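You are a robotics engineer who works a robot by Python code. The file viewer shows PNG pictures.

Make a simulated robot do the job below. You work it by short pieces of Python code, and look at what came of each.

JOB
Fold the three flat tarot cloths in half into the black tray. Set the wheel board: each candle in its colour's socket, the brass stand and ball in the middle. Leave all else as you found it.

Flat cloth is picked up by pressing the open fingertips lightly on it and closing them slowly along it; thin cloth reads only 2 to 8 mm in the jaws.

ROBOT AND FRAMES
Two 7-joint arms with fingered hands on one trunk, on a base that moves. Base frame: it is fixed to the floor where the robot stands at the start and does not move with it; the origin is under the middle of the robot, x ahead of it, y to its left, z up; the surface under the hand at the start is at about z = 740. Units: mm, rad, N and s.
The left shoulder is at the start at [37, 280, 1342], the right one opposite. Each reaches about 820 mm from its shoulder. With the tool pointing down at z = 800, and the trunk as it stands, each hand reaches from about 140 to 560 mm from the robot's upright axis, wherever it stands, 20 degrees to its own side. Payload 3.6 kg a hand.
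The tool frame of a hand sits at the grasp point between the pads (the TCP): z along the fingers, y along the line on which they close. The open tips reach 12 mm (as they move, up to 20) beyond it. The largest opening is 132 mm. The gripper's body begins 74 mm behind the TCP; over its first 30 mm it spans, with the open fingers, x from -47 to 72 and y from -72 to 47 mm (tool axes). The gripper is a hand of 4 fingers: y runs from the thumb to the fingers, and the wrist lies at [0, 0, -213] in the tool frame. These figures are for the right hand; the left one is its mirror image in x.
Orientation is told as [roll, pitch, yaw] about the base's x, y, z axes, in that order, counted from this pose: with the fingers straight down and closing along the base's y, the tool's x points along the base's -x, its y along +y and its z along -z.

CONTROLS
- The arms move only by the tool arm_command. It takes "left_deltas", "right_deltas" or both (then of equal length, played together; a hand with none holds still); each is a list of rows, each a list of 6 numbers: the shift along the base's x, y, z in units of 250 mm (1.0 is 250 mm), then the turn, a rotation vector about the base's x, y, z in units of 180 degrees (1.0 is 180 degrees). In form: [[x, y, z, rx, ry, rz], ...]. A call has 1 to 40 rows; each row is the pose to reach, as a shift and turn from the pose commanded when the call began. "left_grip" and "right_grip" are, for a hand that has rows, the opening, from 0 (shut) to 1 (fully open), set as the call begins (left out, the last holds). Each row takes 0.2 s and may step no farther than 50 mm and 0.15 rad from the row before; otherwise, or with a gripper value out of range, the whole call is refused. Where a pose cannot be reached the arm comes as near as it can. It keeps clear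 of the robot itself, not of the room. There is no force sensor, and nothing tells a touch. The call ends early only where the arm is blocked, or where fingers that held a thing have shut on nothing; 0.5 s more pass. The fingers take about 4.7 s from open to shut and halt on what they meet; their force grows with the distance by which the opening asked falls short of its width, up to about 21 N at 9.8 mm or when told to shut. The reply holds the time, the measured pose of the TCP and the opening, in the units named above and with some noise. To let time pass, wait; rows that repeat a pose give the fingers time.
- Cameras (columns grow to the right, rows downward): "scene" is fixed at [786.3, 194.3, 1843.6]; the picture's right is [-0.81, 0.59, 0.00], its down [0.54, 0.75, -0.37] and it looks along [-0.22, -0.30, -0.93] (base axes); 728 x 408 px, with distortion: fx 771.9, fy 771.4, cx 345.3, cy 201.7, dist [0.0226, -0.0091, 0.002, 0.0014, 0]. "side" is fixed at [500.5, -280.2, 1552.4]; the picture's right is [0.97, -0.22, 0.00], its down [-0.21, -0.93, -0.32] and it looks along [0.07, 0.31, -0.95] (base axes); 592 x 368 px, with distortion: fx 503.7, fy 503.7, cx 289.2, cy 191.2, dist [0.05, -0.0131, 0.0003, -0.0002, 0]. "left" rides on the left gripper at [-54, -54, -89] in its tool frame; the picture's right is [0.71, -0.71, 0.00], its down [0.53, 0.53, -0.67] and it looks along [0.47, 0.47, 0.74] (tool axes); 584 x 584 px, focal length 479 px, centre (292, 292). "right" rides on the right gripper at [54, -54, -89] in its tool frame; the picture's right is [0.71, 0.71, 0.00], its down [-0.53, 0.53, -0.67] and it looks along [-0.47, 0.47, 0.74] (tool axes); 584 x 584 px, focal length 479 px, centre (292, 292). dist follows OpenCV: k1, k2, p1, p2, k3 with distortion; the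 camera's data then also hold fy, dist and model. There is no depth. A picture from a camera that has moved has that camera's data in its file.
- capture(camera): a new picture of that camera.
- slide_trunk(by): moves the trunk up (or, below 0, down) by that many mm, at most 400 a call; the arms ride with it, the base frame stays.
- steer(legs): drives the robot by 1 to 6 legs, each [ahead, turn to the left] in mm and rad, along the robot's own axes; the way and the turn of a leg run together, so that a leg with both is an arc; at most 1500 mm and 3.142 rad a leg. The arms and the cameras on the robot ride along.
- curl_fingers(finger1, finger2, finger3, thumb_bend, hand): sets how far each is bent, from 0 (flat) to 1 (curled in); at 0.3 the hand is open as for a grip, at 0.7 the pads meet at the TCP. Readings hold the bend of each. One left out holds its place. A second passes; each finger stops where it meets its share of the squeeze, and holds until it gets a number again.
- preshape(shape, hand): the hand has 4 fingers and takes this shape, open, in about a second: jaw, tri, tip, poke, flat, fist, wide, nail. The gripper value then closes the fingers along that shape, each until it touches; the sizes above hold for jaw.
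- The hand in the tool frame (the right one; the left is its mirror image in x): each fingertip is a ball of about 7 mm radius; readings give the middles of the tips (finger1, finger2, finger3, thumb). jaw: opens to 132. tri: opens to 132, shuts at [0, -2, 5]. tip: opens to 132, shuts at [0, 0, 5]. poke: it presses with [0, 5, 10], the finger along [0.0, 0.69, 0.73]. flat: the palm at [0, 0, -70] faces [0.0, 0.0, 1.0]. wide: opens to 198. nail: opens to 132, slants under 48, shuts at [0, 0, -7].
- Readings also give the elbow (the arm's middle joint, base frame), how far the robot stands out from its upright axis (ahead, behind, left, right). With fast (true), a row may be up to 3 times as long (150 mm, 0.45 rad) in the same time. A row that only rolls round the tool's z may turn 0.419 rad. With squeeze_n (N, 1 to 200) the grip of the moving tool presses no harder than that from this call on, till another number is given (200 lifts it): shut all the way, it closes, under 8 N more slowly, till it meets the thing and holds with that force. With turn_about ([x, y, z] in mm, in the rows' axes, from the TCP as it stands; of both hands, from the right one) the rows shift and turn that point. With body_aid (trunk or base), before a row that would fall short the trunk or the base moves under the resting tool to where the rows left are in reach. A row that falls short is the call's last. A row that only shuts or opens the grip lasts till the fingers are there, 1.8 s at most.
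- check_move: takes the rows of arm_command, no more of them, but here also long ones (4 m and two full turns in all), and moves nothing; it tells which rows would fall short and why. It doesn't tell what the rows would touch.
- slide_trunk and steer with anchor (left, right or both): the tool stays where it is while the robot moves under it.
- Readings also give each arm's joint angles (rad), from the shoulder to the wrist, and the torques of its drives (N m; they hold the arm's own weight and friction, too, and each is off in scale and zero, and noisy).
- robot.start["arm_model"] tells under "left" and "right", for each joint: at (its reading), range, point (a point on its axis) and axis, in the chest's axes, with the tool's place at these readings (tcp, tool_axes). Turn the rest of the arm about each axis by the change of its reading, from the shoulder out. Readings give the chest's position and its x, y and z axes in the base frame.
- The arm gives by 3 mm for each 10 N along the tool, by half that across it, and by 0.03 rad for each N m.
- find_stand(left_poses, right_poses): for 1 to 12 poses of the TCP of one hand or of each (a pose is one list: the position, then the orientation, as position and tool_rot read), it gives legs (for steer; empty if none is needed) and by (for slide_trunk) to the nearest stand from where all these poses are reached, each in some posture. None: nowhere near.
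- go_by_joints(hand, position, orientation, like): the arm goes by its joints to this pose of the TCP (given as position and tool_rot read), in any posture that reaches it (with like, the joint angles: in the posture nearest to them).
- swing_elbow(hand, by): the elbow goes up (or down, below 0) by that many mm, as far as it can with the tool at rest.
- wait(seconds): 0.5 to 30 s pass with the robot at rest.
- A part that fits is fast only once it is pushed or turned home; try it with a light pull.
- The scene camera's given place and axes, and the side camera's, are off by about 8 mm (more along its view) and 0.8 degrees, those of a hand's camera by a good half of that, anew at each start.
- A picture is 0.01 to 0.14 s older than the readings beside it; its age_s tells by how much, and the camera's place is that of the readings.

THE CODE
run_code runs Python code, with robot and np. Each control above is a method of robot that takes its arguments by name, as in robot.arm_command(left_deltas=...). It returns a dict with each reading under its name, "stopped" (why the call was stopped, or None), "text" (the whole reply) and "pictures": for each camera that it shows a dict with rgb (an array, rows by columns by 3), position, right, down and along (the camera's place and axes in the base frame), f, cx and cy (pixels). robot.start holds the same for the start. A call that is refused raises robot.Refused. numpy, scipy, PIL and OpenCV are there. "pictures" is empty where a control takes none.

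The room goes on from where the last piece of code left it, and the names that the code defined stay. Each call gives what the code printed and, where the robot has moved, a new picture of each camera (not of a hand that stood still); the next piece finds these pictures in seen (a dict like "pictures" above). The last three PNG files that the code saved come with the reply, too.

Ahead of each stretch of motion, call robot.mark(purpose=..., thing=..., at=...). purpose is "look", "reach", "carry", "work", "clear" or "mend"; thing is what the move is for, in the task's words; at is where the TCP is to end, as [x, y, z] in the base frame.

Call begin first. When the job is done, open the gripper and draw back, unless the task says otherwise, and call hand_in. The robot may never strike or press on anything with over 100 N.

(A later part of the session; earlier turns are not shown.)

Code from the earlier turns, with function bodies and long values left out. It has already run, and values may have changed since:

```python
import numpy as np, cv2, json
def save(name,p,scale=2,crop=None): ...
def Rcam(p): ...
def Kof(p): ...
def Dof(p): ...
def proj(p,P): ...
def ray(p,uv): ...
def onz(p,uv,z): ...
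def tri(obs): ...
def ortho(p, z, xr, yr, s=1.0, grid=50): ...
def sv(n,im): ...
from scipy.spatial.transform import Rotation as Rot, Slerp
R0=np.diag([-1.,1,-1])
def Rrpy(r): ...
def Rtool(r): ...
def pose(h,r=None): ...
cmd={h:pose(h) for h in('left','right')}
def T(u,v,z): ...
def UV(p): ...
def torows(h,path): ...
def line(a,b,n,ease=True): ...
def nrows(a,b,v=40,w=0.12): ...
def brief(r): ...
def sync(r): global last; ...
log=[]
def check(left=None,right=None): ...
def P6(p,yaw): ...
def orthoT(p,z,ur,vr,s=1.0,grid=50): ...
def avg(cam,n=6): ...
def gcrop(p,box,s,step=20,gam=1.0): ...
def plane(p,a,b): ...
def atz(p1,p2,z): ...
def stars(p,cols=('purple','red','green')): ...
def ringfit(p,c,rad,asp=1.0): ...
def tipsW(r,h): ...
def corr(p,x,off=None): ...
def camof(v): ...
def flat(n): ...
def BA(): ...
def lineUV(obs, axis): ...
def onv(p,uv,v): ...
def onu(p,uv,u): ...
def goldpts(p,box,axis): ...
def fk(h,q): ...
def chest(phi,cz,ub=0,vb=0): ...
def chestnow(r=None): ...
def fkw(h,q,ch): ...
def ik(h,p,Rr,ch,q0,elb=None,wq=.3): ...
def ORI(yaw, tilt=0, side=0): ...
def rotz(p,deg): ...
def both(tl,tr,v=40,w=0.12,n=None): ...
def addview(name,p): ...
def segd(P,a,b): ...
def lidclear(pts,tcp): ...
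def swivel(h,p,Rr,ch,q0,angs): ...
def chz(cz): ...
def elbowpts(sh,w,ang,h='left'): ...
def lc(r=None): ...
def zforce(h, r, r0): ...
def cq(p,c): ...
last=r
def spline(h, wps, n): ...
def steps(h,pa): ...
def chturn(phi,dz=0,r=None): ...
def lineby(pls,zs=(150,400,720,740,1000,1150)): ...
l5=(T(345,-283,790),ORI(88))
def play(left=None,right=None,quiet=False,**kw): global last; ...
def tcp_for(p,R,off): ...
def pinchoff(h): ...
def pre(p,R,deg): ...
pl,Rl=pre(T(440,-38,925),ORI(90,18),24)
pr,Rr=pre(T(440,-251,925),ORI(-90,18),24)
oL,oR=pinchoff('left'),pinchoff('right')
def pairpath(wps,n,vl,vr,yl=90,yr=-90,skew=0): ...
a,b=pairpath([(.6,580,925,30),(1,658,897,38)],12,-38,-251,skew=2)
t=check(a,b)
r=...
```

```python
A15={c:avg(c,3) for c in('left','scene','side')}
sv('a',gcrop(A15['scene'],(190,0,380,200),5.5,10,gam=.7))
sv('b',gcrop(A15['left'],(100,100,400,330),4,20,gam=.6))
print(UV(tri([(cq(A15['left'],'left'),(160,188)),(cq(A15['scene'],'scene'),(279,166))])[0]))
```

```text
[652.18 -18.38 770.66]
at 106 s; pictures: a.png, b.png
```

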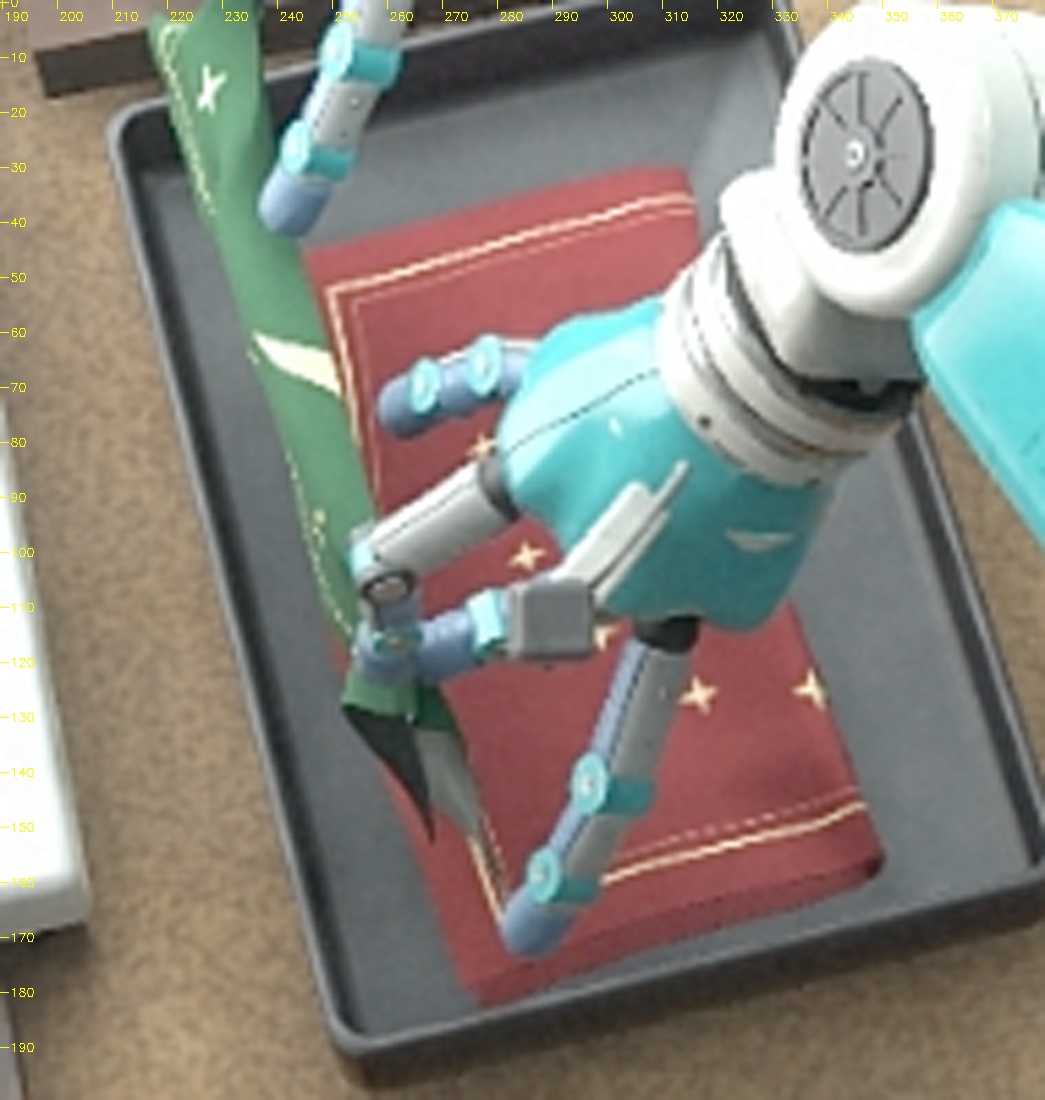

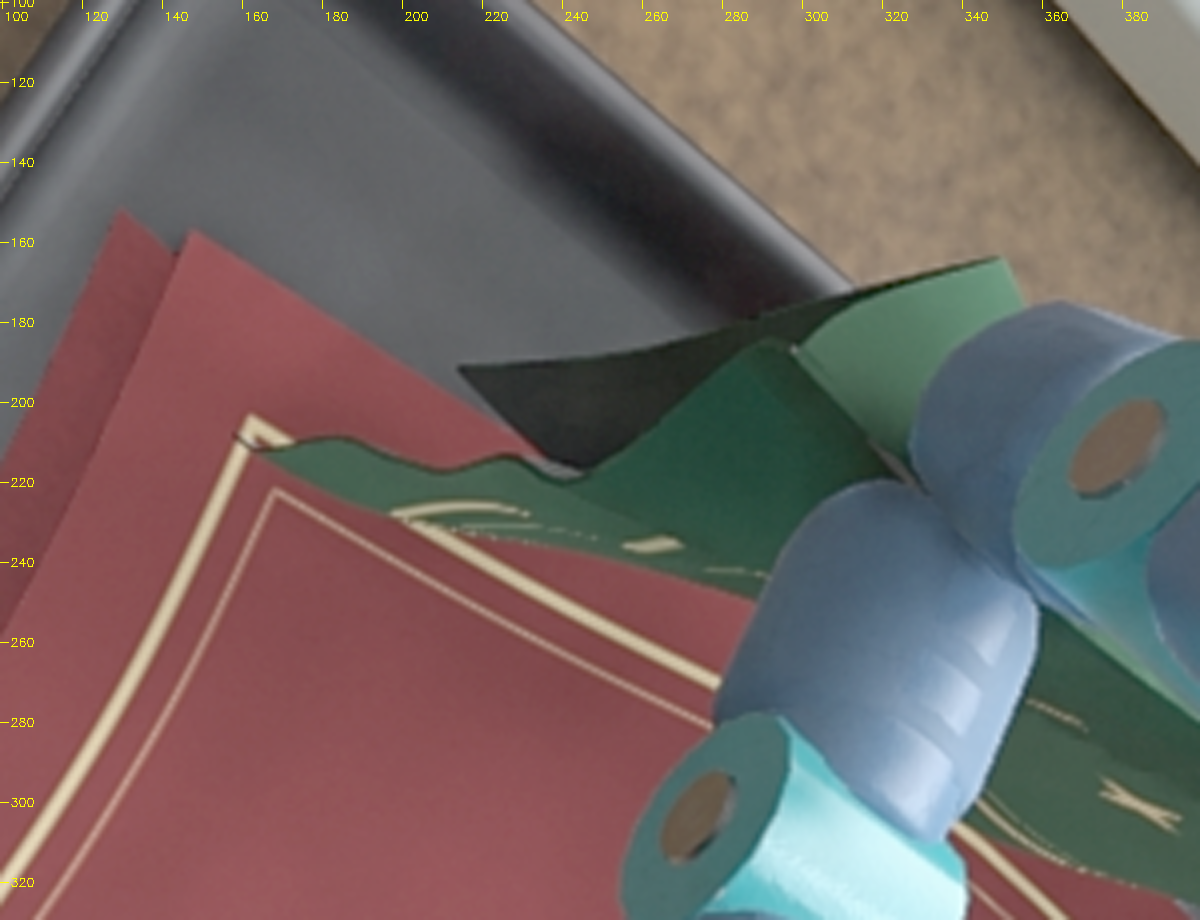

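```python
a,b=pairpath([(.13,666,881,38),(.27,650,866,36),(.62,605,829,26),(1,556,787,12)],16,-38,-252,skew=1)
t=check(a,b); print(steps('left',a),t)
if t.startswith('every'): r=play(a,b); lc()
A16={c:avg(c,2) for c in('scene',)}
sv('a',gcrop(A16['scene'],(190,0,400,210),5,10))
```

```text
(np.float64(12.5), 0.046) every row is in reach
left fingertips at the last pose, as now bent (base frame): [[512.0, -172.0, 780.0], [494.0, -246.0, 785.0], [454.0, -312.0, 780.0], [503.0, -250.0, 783.0]]
right fingertips at the last pose, as now bent (base frame): [[446.0, -375.0, 783.0], [422.0, -448.0, 788.0], [389.0, -515.0, 783.0], [413.0, -444.0, 783.0]]
t 110.1 stopped None base [9.7, 28.6, -0.568] chest [20.5, 20.9, 1077.7]
  left [482.2, -241.3, 783.5] uv [537.84 -38.4  783.5 ] [-0.215, 0.002, 1.173] w 8.2 elb [460.0, 63.0, 1033.0]
  right [416.6, -445.1, 787.5] uv [ 555.22 -251.79  787.5 ] [0.209, 0.0, -1.96] w 9.0 elb [87.9, -463.9, 984.0]
  lid clear 51 elbow uv [ 401.  234. 1033.] swivel 3 q [1.426, 0.335, -1.325, 1.234, -1.939, 1.4, 1.375]
at 110 s; pictures: scene, right, left, side, a.png
```

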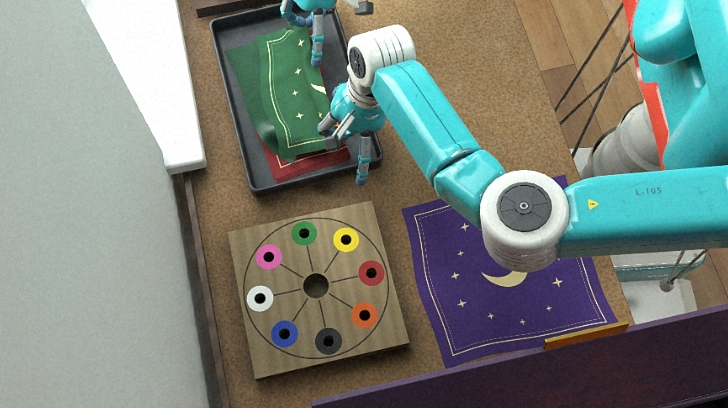

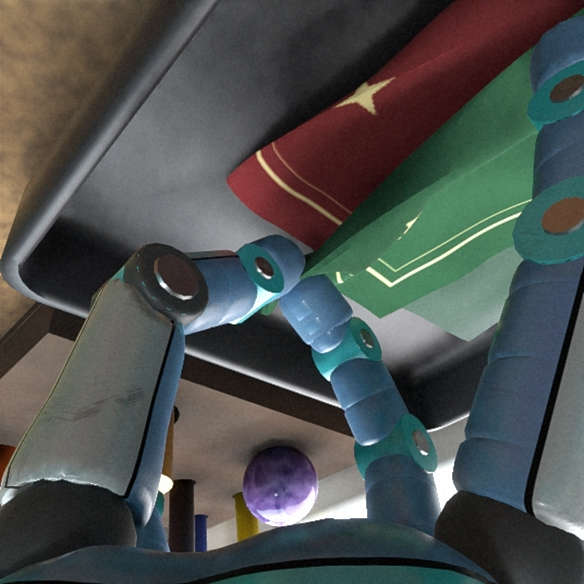

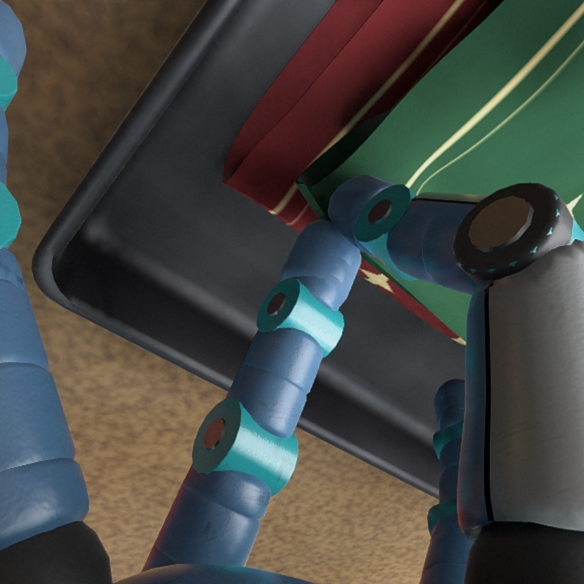

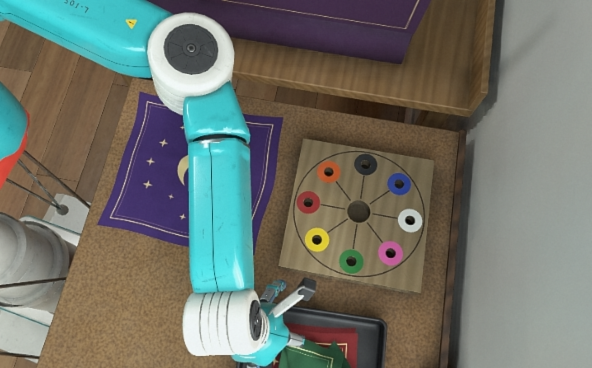

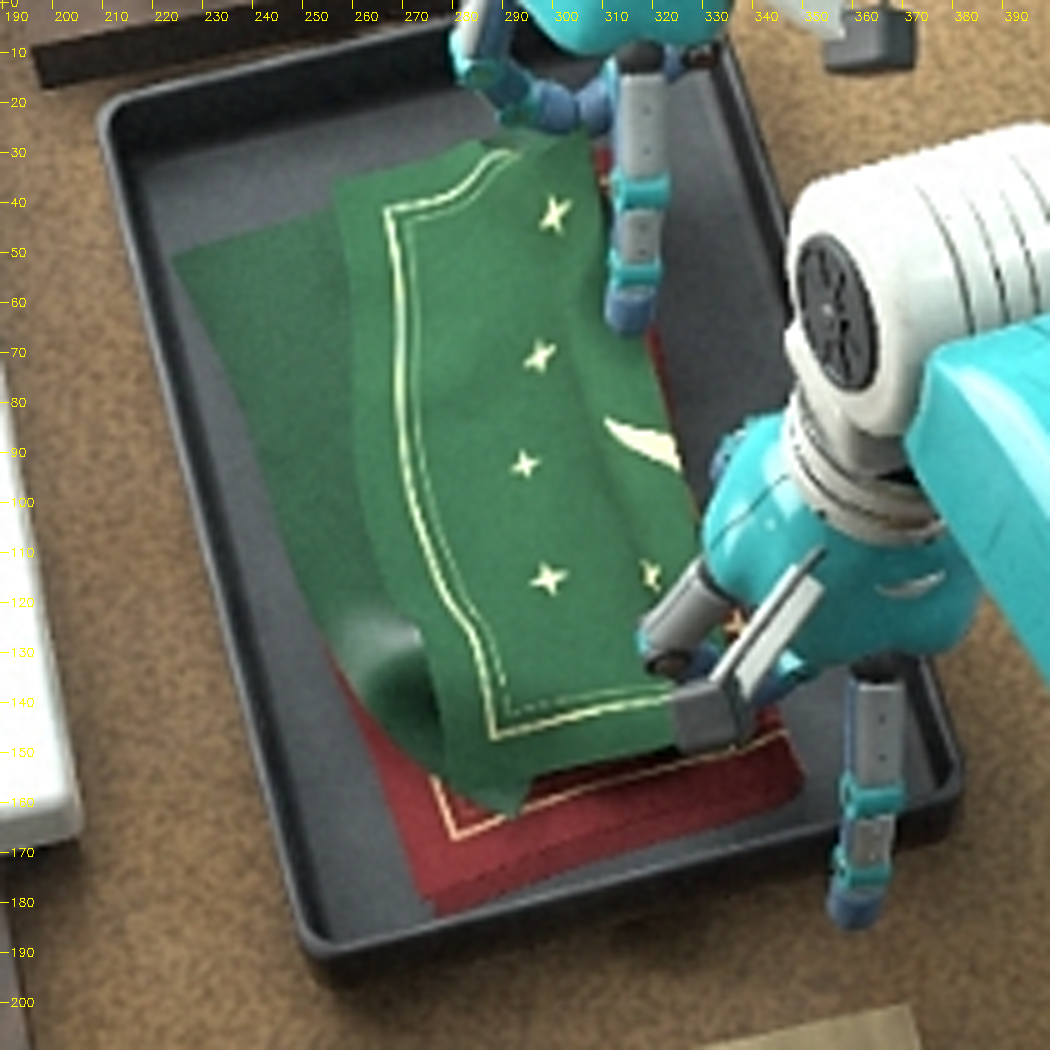

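```python
q=cq(A16['scene'],'scene')
sv('a',orthoT(q,753,(480,730),(-320,30),3.5,20))
qr=cq(seen['right'],'right')
print('bottom R corner',UV(tri([(q,(224,51)),(qr,(467,341))])[0]),'top R corner',UV(tri([(q,(256,36)),(qr,(381,317))])[0]))
print(UV(onz(q,[(279,155),(293,162),(288.5,147)],755)))
```

```text
bottom R corner [ 695.93 -256.38  747.13] top R corner [ 638.75 -269.73  749.65]
[[647.17 -43.47 755.  ]
 [628.65 -26.52 755.  ]
 [629.94 -53.31 755.  ]]
at 110 s; pictures: a.png
```

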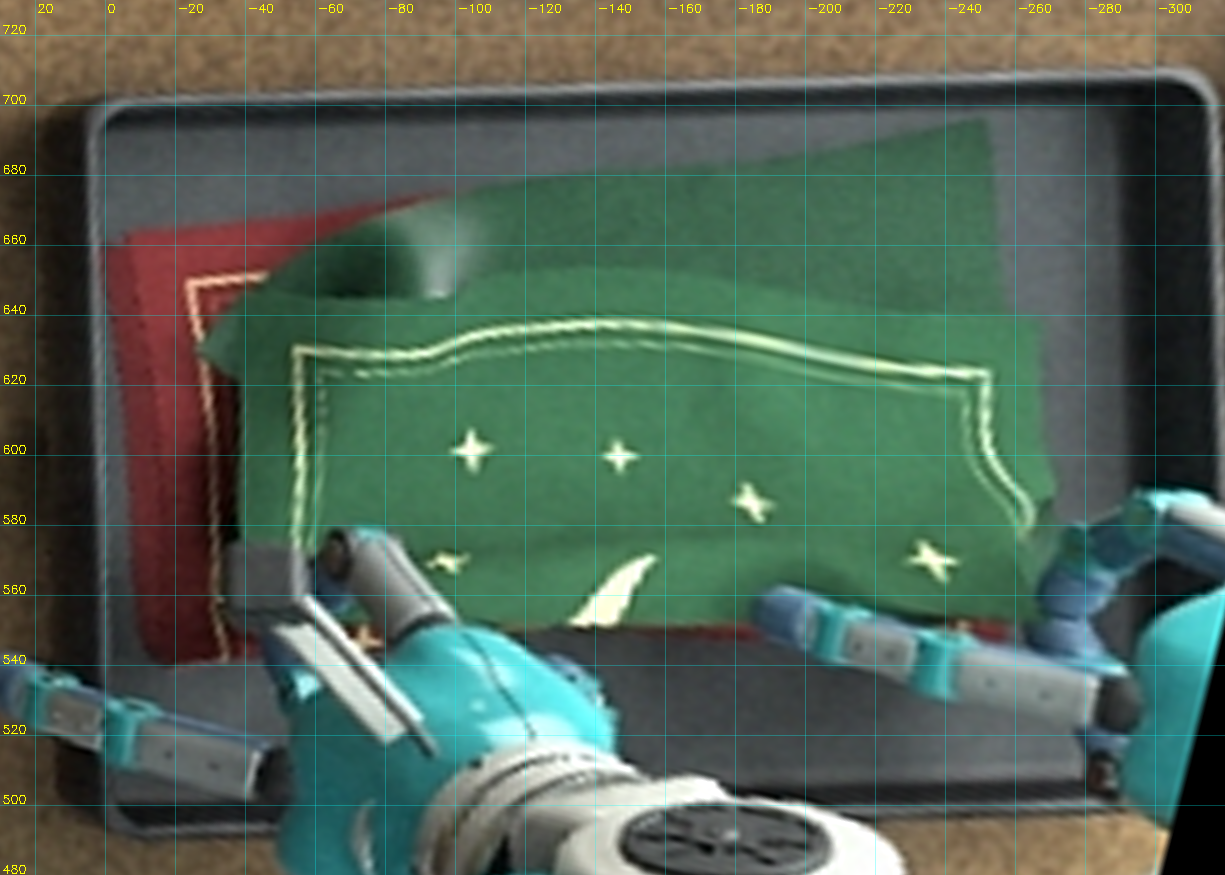

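```python
oL,oR=pinchoff('left'),pinchoff('right'); print(oL,oR)
def duo(wps,n):
    a=spline('left',[(w[0],tcp_for(T(*w[1]),ORI(90,w[3]),oL),ORI(90,w[3])) for w in wps],n)
    b=spline('right',[(w[0],tcp_for(T(*w[2]),ORI(-90,w[3]),oR),ORI(-90,w[3])) for w in wps],n); return a,b
robot.mark(purpose="mend",thing="green tarot cloth",at=list(T(662,-246,857)))
a,b=duo([(.4,(605,-35,845),(607,-249,848),25),(.8,(668,-32,903),(668,-246,908),36),(1,(687,-32,903),(683,-246,914),38)],14)
t=check(a,b); print(steps('left',a),t)
if t.startswith('every'): r=play(a,b); lc()
```

```text
[  0.   -17.45   0.  ] [0.   0.95 0.  ]
(np.float64(21.7), 0.046) every row is in reach
left fingertips at the last pose, as now bent (base frame): [[640.0, -219.0, 889.0], [619.0, -291.0, 900.0], [583.0, -359.0, 889.0], [628.0, -295.0, 902.0]]
right fingertips at the last pose, as now bent (base frame): [[567.0, -419.0, 911.0], [540.0, -490.0, 918.0], [509.0, -558.0, 911.0], [535.0, -488.0, 908.0]]
t 113.4 stopped None base [9.7, 28.6, -0.568] chest [20.6, 20.9, 1077.7]
  left [610.3, -286.9, 892.4] uv [673.64 -31.51 892.4 ] [-0.662, 0.002, 1.177] w 8.6 elb [459.1, 50.9, 1087.9]
  right [535.5, -488.0, 914.2] uv [ 681.49 -245.93  914.2 ] [0.663, -0.003, -1.962] w 8.6 elb [128.2, -445.0, 1035.1]
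  lid clear 50 elbow uv [ 405.  223. 1088.] swivel -4 q [1.597, 0.356, -1.363, 1.045, -2.178, 1.257, 1.309]
at 113 s; pictures: scene, right, left, side
```

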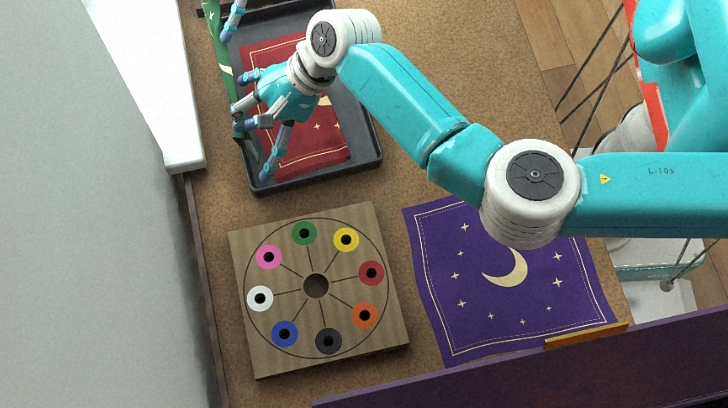

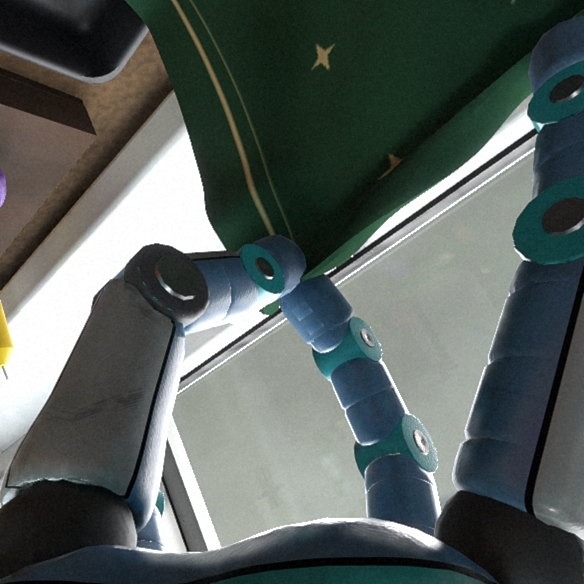

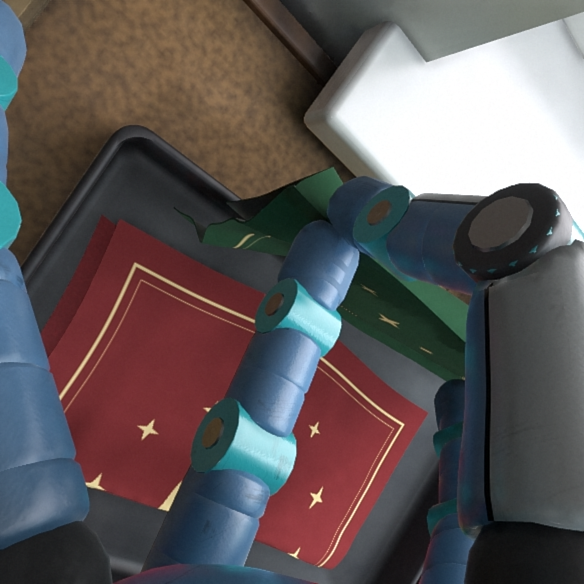

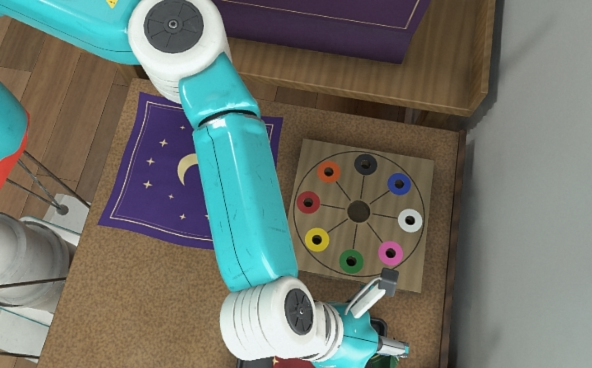

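```python
a,b=duo([(.25,(687,-32,886),(680,-246,897),38),(.58,(682,-32,872),(658,-245,884),37),(1,(660,-32,862),(658,-246,856),34)],12)
t=check(a,b); print(steps('left',a),t)
if t.startswith('every'): r=play(a,b)
A17={c:avg(c,3) for c in('scene','left','right')}
sv('a',gcrop(A17['scene'],(190,0,380,200),5.5,10,gam=.7))
sv('b',gcrop(A17['left'],(60,100,520,460),2.6,20,gam=.6))
```

```text
(np.float64(5.3), 0.012) every row is in reach
left fingertips at the last pose, as now bent (base frame): [[615.0, -208.0, 849.0], [594.0, -281.0, 859.0], [557.0, -348.0, 849.0], [603.0, -285.0, 861.0]]
right fingertips at the last pose, as now bent (base frame): [[544.0, -409.0, 853.0], [517.0, -480.0, 859.0], [486.0, -549.0, 853.0], [511.0, -478.0, 851.0]]
t 117.5 stopped None base [9.7, 28.6, -0.568] chest [20.5, 20.9, 1077.9]
  left [583.6, -276.6, 852.6] uv [645.03 -32.21 852.6 ] [-0.599, -0.002, 1.176] w 8.6 elb [461.8, 57.1, 1069.1]
  right [512.9, -479.2, 856.5] uv [ 657.24 -246.44  856.5 ] [0.594, 0.002, -1.96] w 8.6 elb [114.0, -451.0, 1009.0]
at 118 s; pictures: scene, right, left, side, a.png, b.png
```

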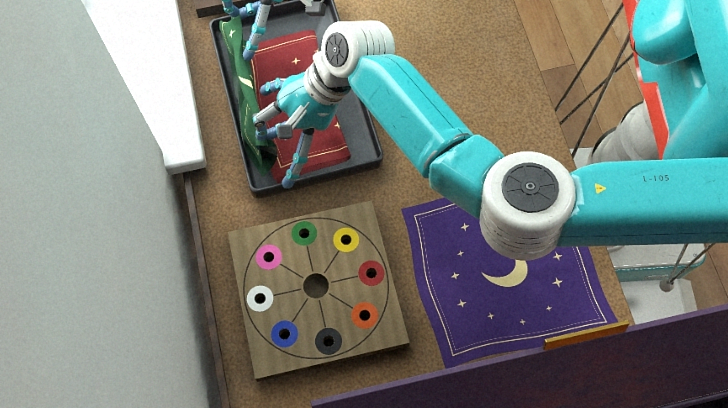

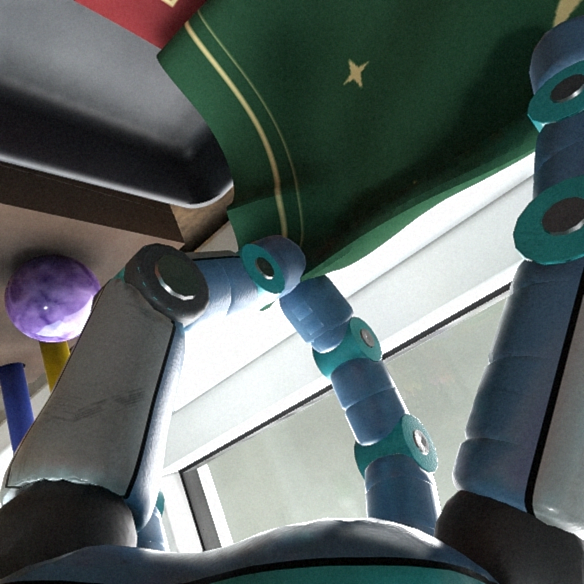

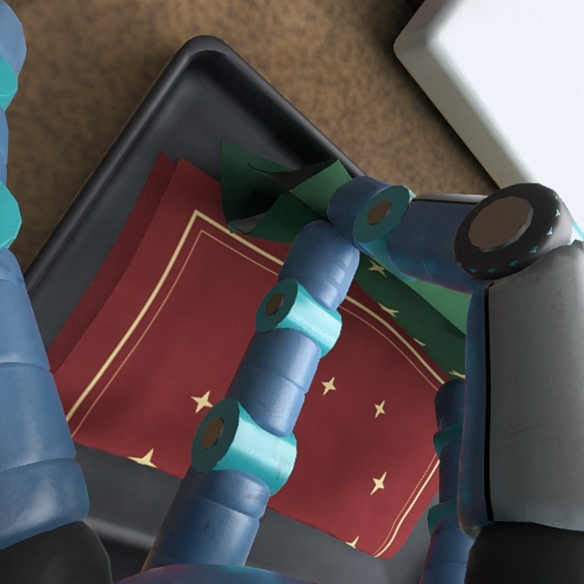

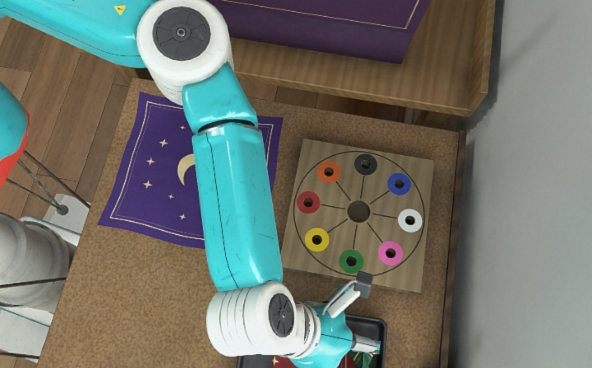

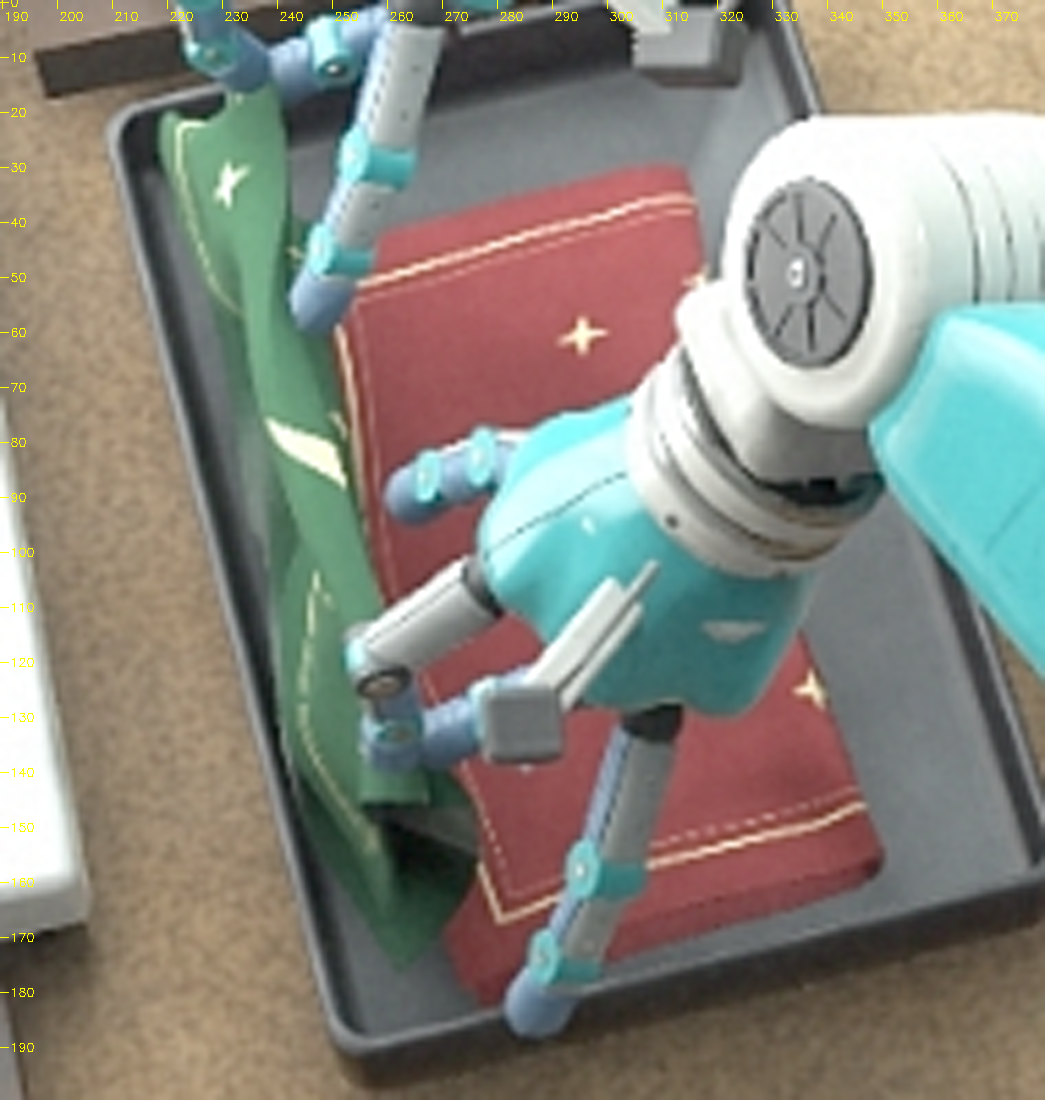

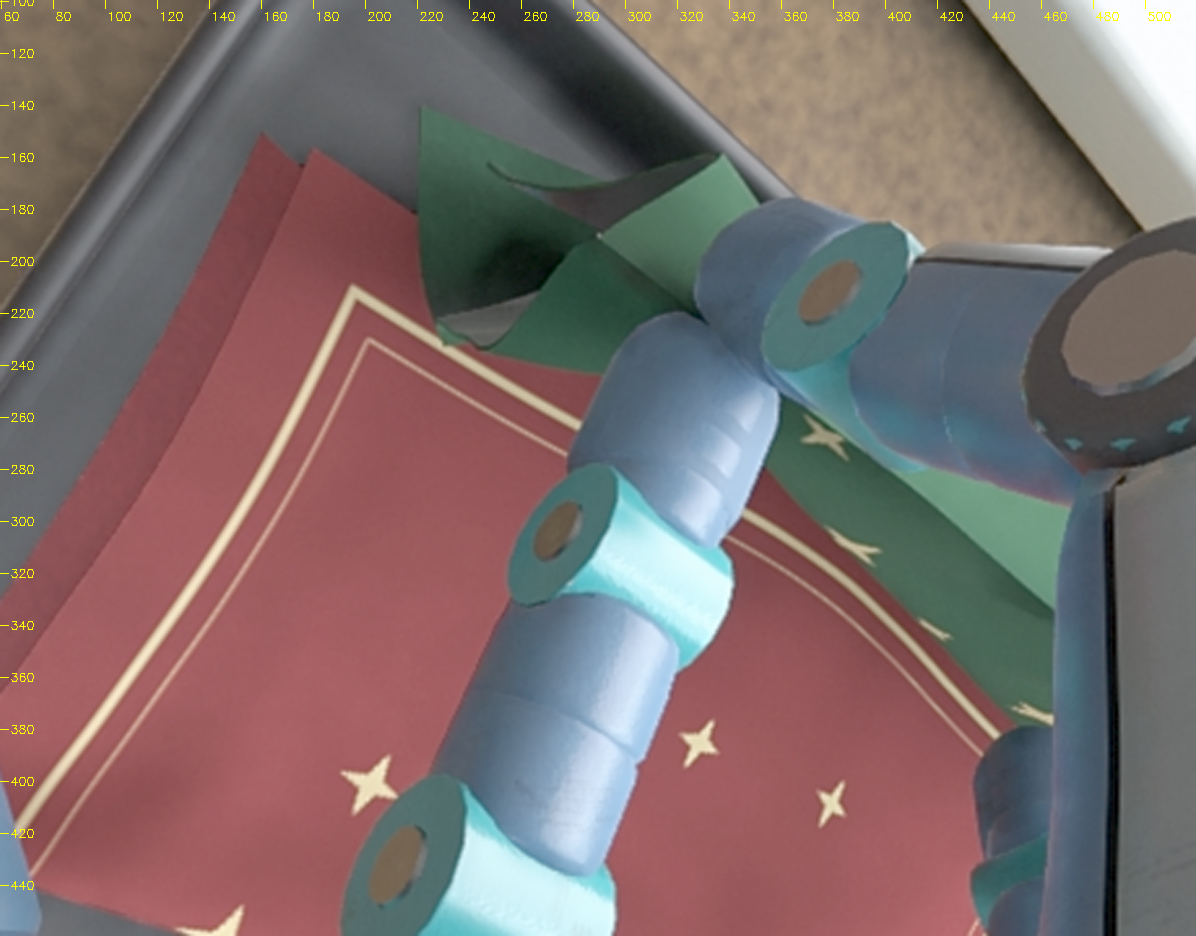

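```python
qs,ql=cq(A17['scene'],'scene'),cq(A17['left'],'left')
print('top L',UV(tri([(qs,(261,165)),(ql,(247,163))])[0]),'bottom L',UV(tri([(qs,(263,175.5)),(ql,(222,140))])[0]))
a,b=duo([(.15,(652,-32,852),(659,-246,846),33),(.6,(616,-32,818),(628,-246,815),25),(1,(582,-32,787),(598,-246,786),15)],13)
t=check(a,b); print(steps('left',a),t)
if t.startswith('every'): r=play(a,b)
A18={c:avg(c,3) for c in('scene','left','right')}
sv('a',orthoT(cq(A18['scene'],'scene'),753,(480,730),(-320,30),3.5,20))
```

```text
top L [677.42 -30.   762.36] bottom L [679.14 -18.05 750.88]
(np.float64(10.5), 0.038) every row is in reach
left fingertips at the last pose, as now bent (base frame): [[539.0, -177.0, 779.0], [521.0, -251.0, 785.0], [481.0, -317.0, 779.0], [530.0, -255.0, 784.0]]
right fingertips at the last pose, as now bent (base frame): [[487.0, -386.0, 782.0], [462.0, -458.0, 788.0], [429.0, -525.0, 782.0], [454.0, -454.0, 782.0]]
t 121.0 stopped None base [9.7, 28.6, -0.568] chest [20.5, 20.8, 1077.9]
  left [509.5, -246.2, 782.1] uv [564.93 -32.48 782.1 ] [-0.267, 0.0, 1.176] w 8.6 elb [459.1, 62.0, 1034.2]
  right [457.1, -455.3, 786.0] uv [ 596.54 -245.72  786.  ] [0.258, 0.002, -1.958] w 8.6 elb [115.8, -440.7, 990.1]
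at 121 s; pictures: scene, right, left, side, a.png
```

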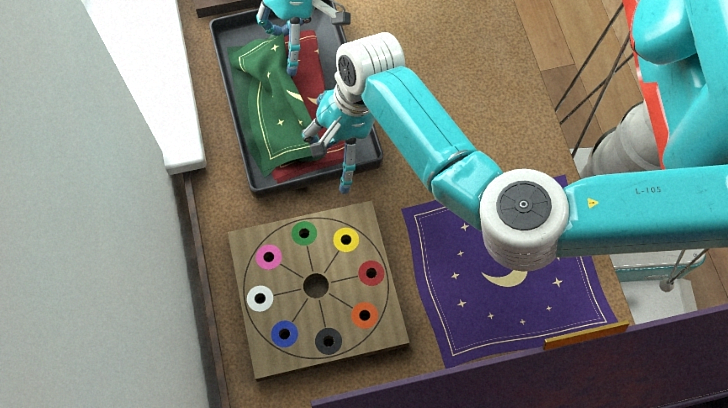

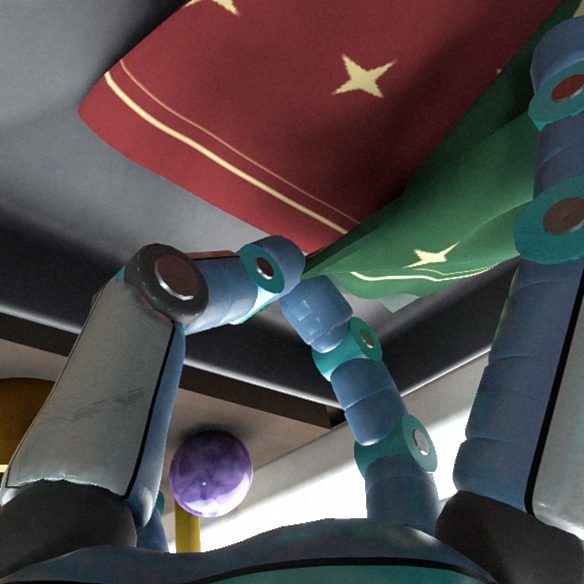

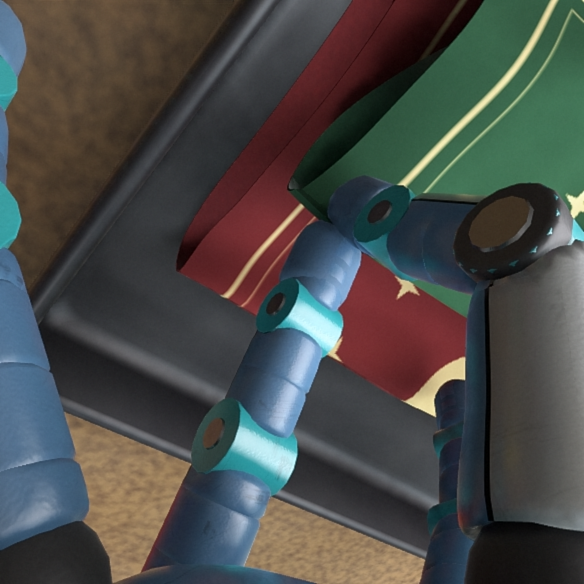

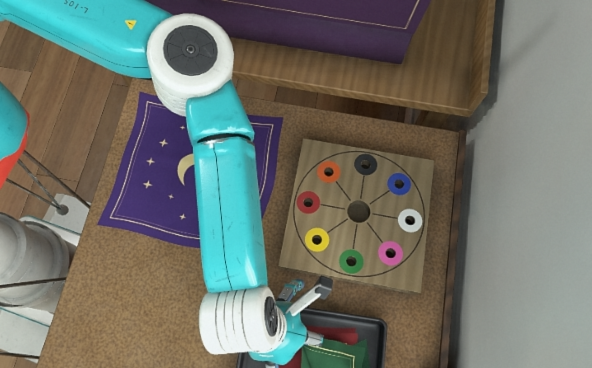

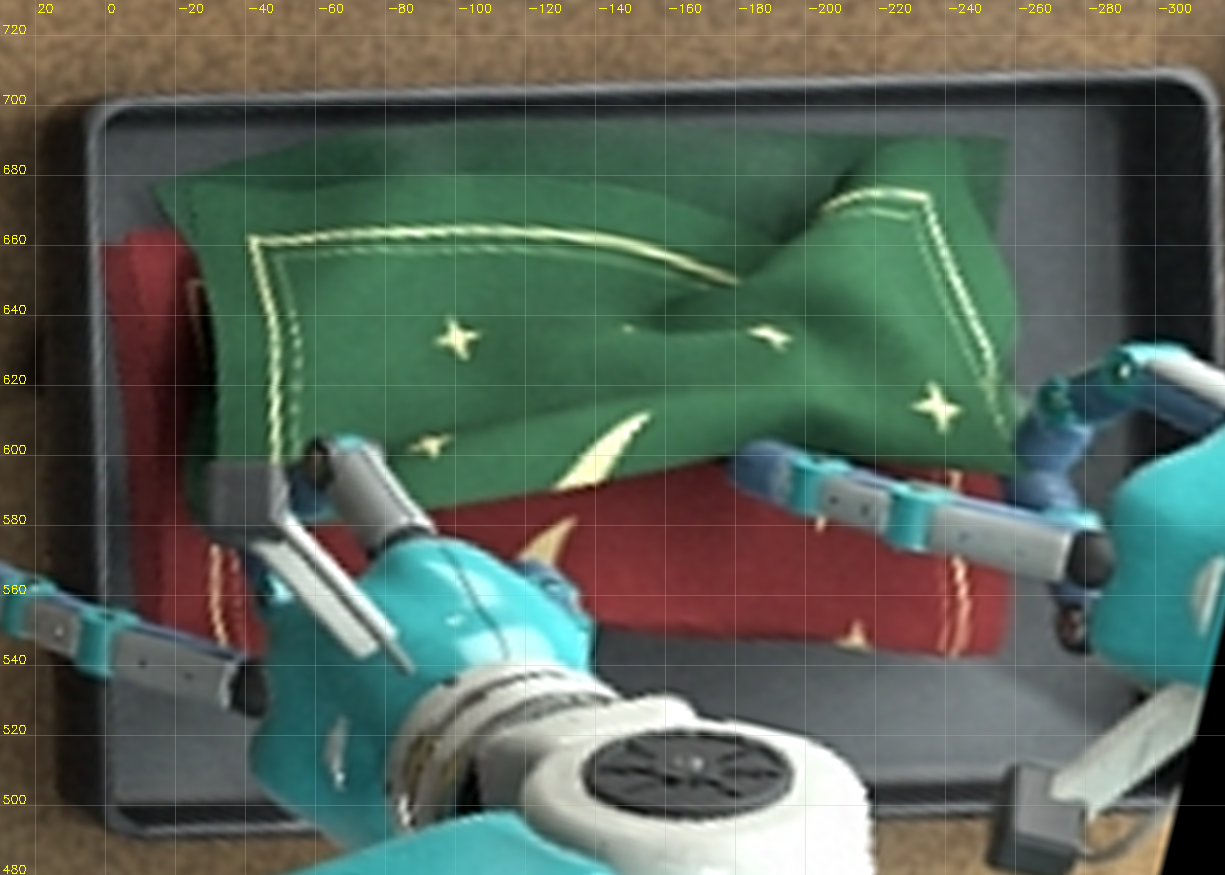

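```python
Rr=ORI(-99,3); Rl=ORI(90,8)
l1=(tcp_for(T(571,-30,787),Rl,oL),Rl); r1p=(T(582,-241,784),Rr)
a,b=both(l1,r1p,n=5)
t=check(a,b); print(t)
if t.startswith('every'):
    r=play(a,b,quiet=True)
    robot.mark(purpose="clear",thing="green tarot cloth",at=list(T(560,-241,850)))
    l2=(l1[0]+T(-5,0,70),ORI(90,12)); r2p=(T(572,-240,850),ORI(-95,8))
    a=[l1]*3+line(l1,l2,7); b=[r1p]*3+line(r1p,r2p,7)
    r=play(a,b,left_grip=0.25,right_grip=0.25)
    A19={c:avg(c,3) for c in('scene','left','right')}
    sv('a',orthoT(cq(A19['scene'],'scene'),753,(480,730),(-320,30),3.5,20))
```

```text
every row is in reach
left fingertips at the last pose, as now bent (base frame): [[529.0, -171.0, 781.0], [512.0, -245.0, 787.0], [471.0, -310.0, 781.0], [520.0, -248.0, 783.0]]
right fingertips at the last pose, as now bent (base frame): [[485.0, -380.0, 781.0], [450.0, -448.0, 785.0], [406.0, -509.0, 780.0], [442.0, -443.0, 781.0]]
t 125.7 stopped None base [9.7, 28.6, -0.568] chest [20.9, 20.8, 1076.8]
  left [495.0, -237.4, 854.6] uv [548.17 -29.9  854.6 ] [-0.206, -0.003, 1.178] w 33.5 elb [469.0, 68.3, 1070.9]
  right [435.5, -441.1, 850.4] uv [ 571.15 -240.86  850.4 ] [0.14, 0.014, -2.049] w 33.5 elb [121.0, -449.9, 1022.8]
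at 126 s; pictures: scene, right, left, side, a.png
```

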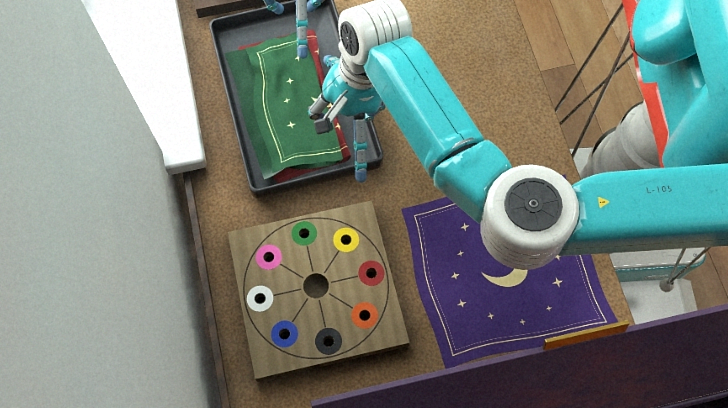

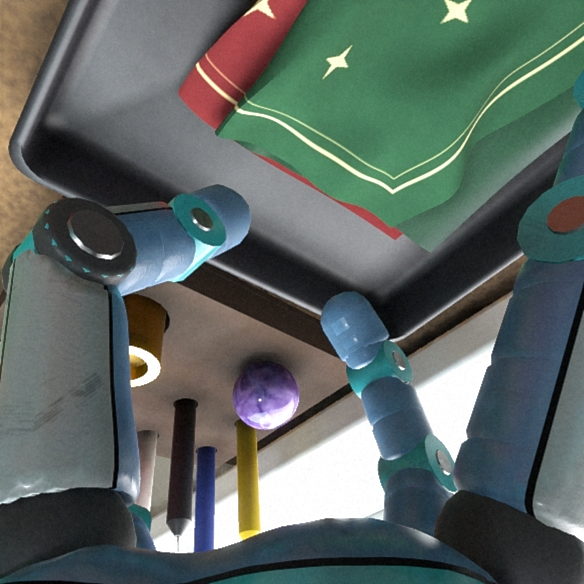

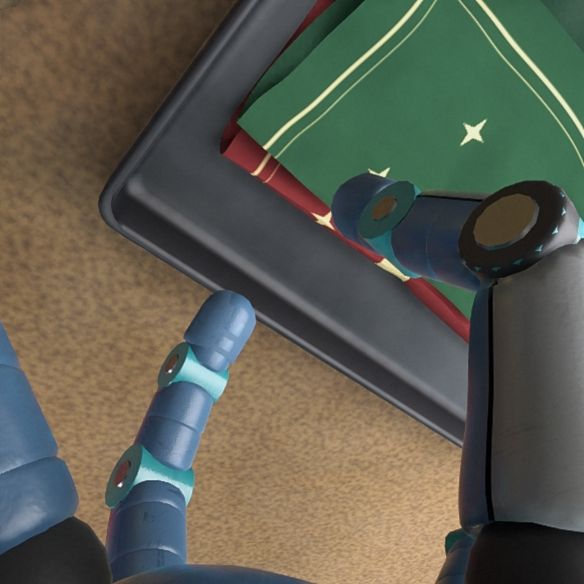

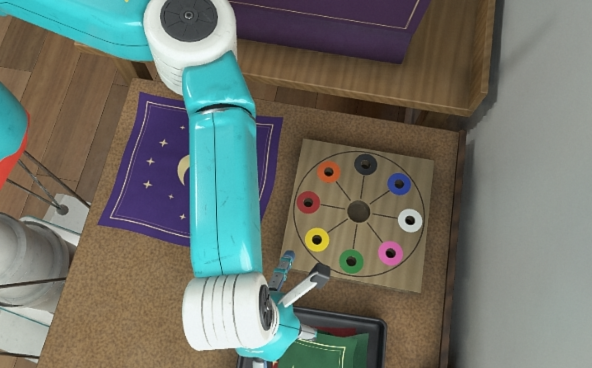

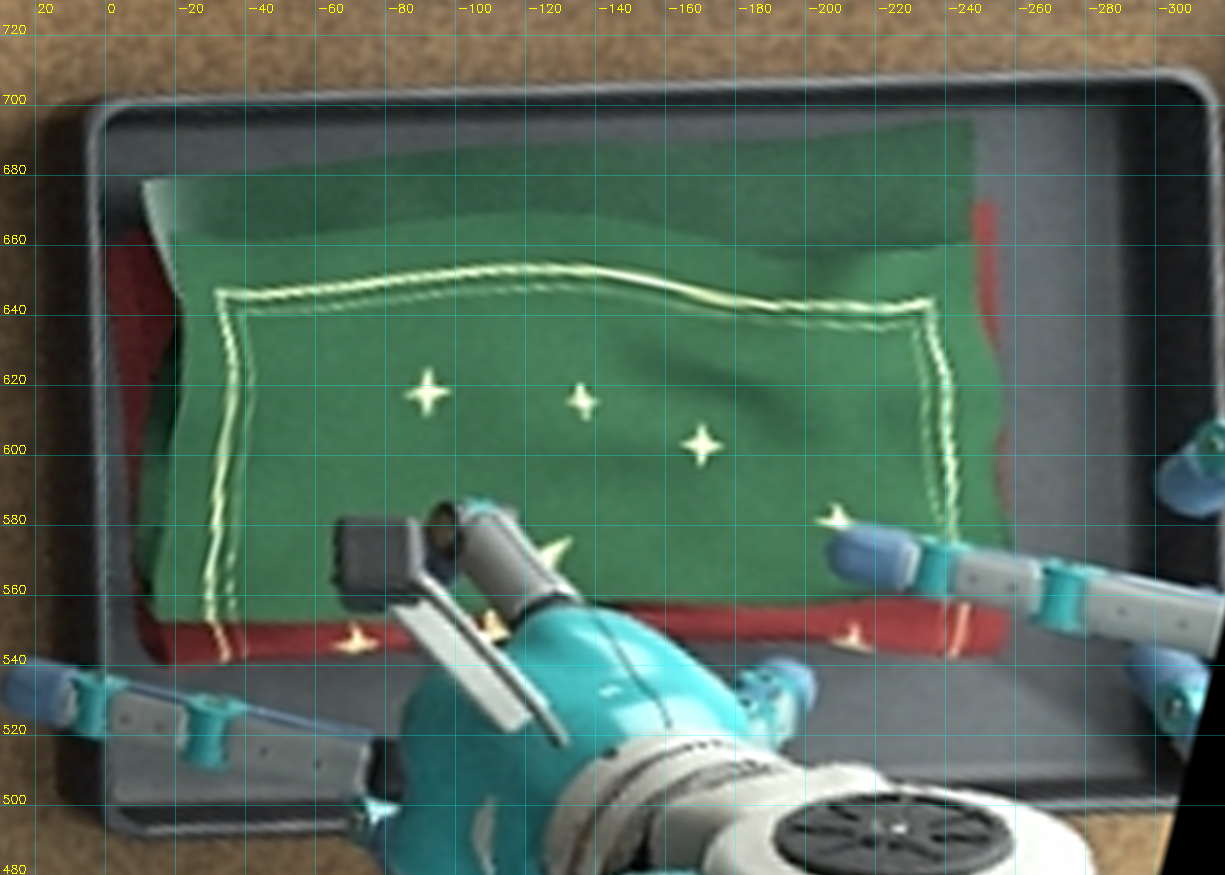

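```python
qs,qr,ql,qd=cq(A19['scene'],'scene'),cq(A19['right'],'right'),cq(A19['left'],'left'),cq(avg('side',3),'side')
sv('a',gcrop(A19['scene'],(205,10,365,200),6,10))
sv('b',gcrop(A19['right'],(160,0,584,300),3,20,gam=.7))
print(stars(A19['scene']).round(1)[:12]); print(stars(A19['right']).round(1))
```

```text
[[289.4  80.4]
 [286.3 100.1]
 [290.7 124.4]
 [602.1 201.7]
 [532.4 202.8]
 [464.4 226.4]
 [460.1 252.9]
 [454.8 275.2]
 [557.2 281.8]
 [461.3 303.1]
 [548.5 307.8]
 [490.3 315.5]]
[[ 46.2 225.9]
 [ 85.8 269.9]
 [539.5 503.7]]
at 126 s; pictures: a.png, b.png
```

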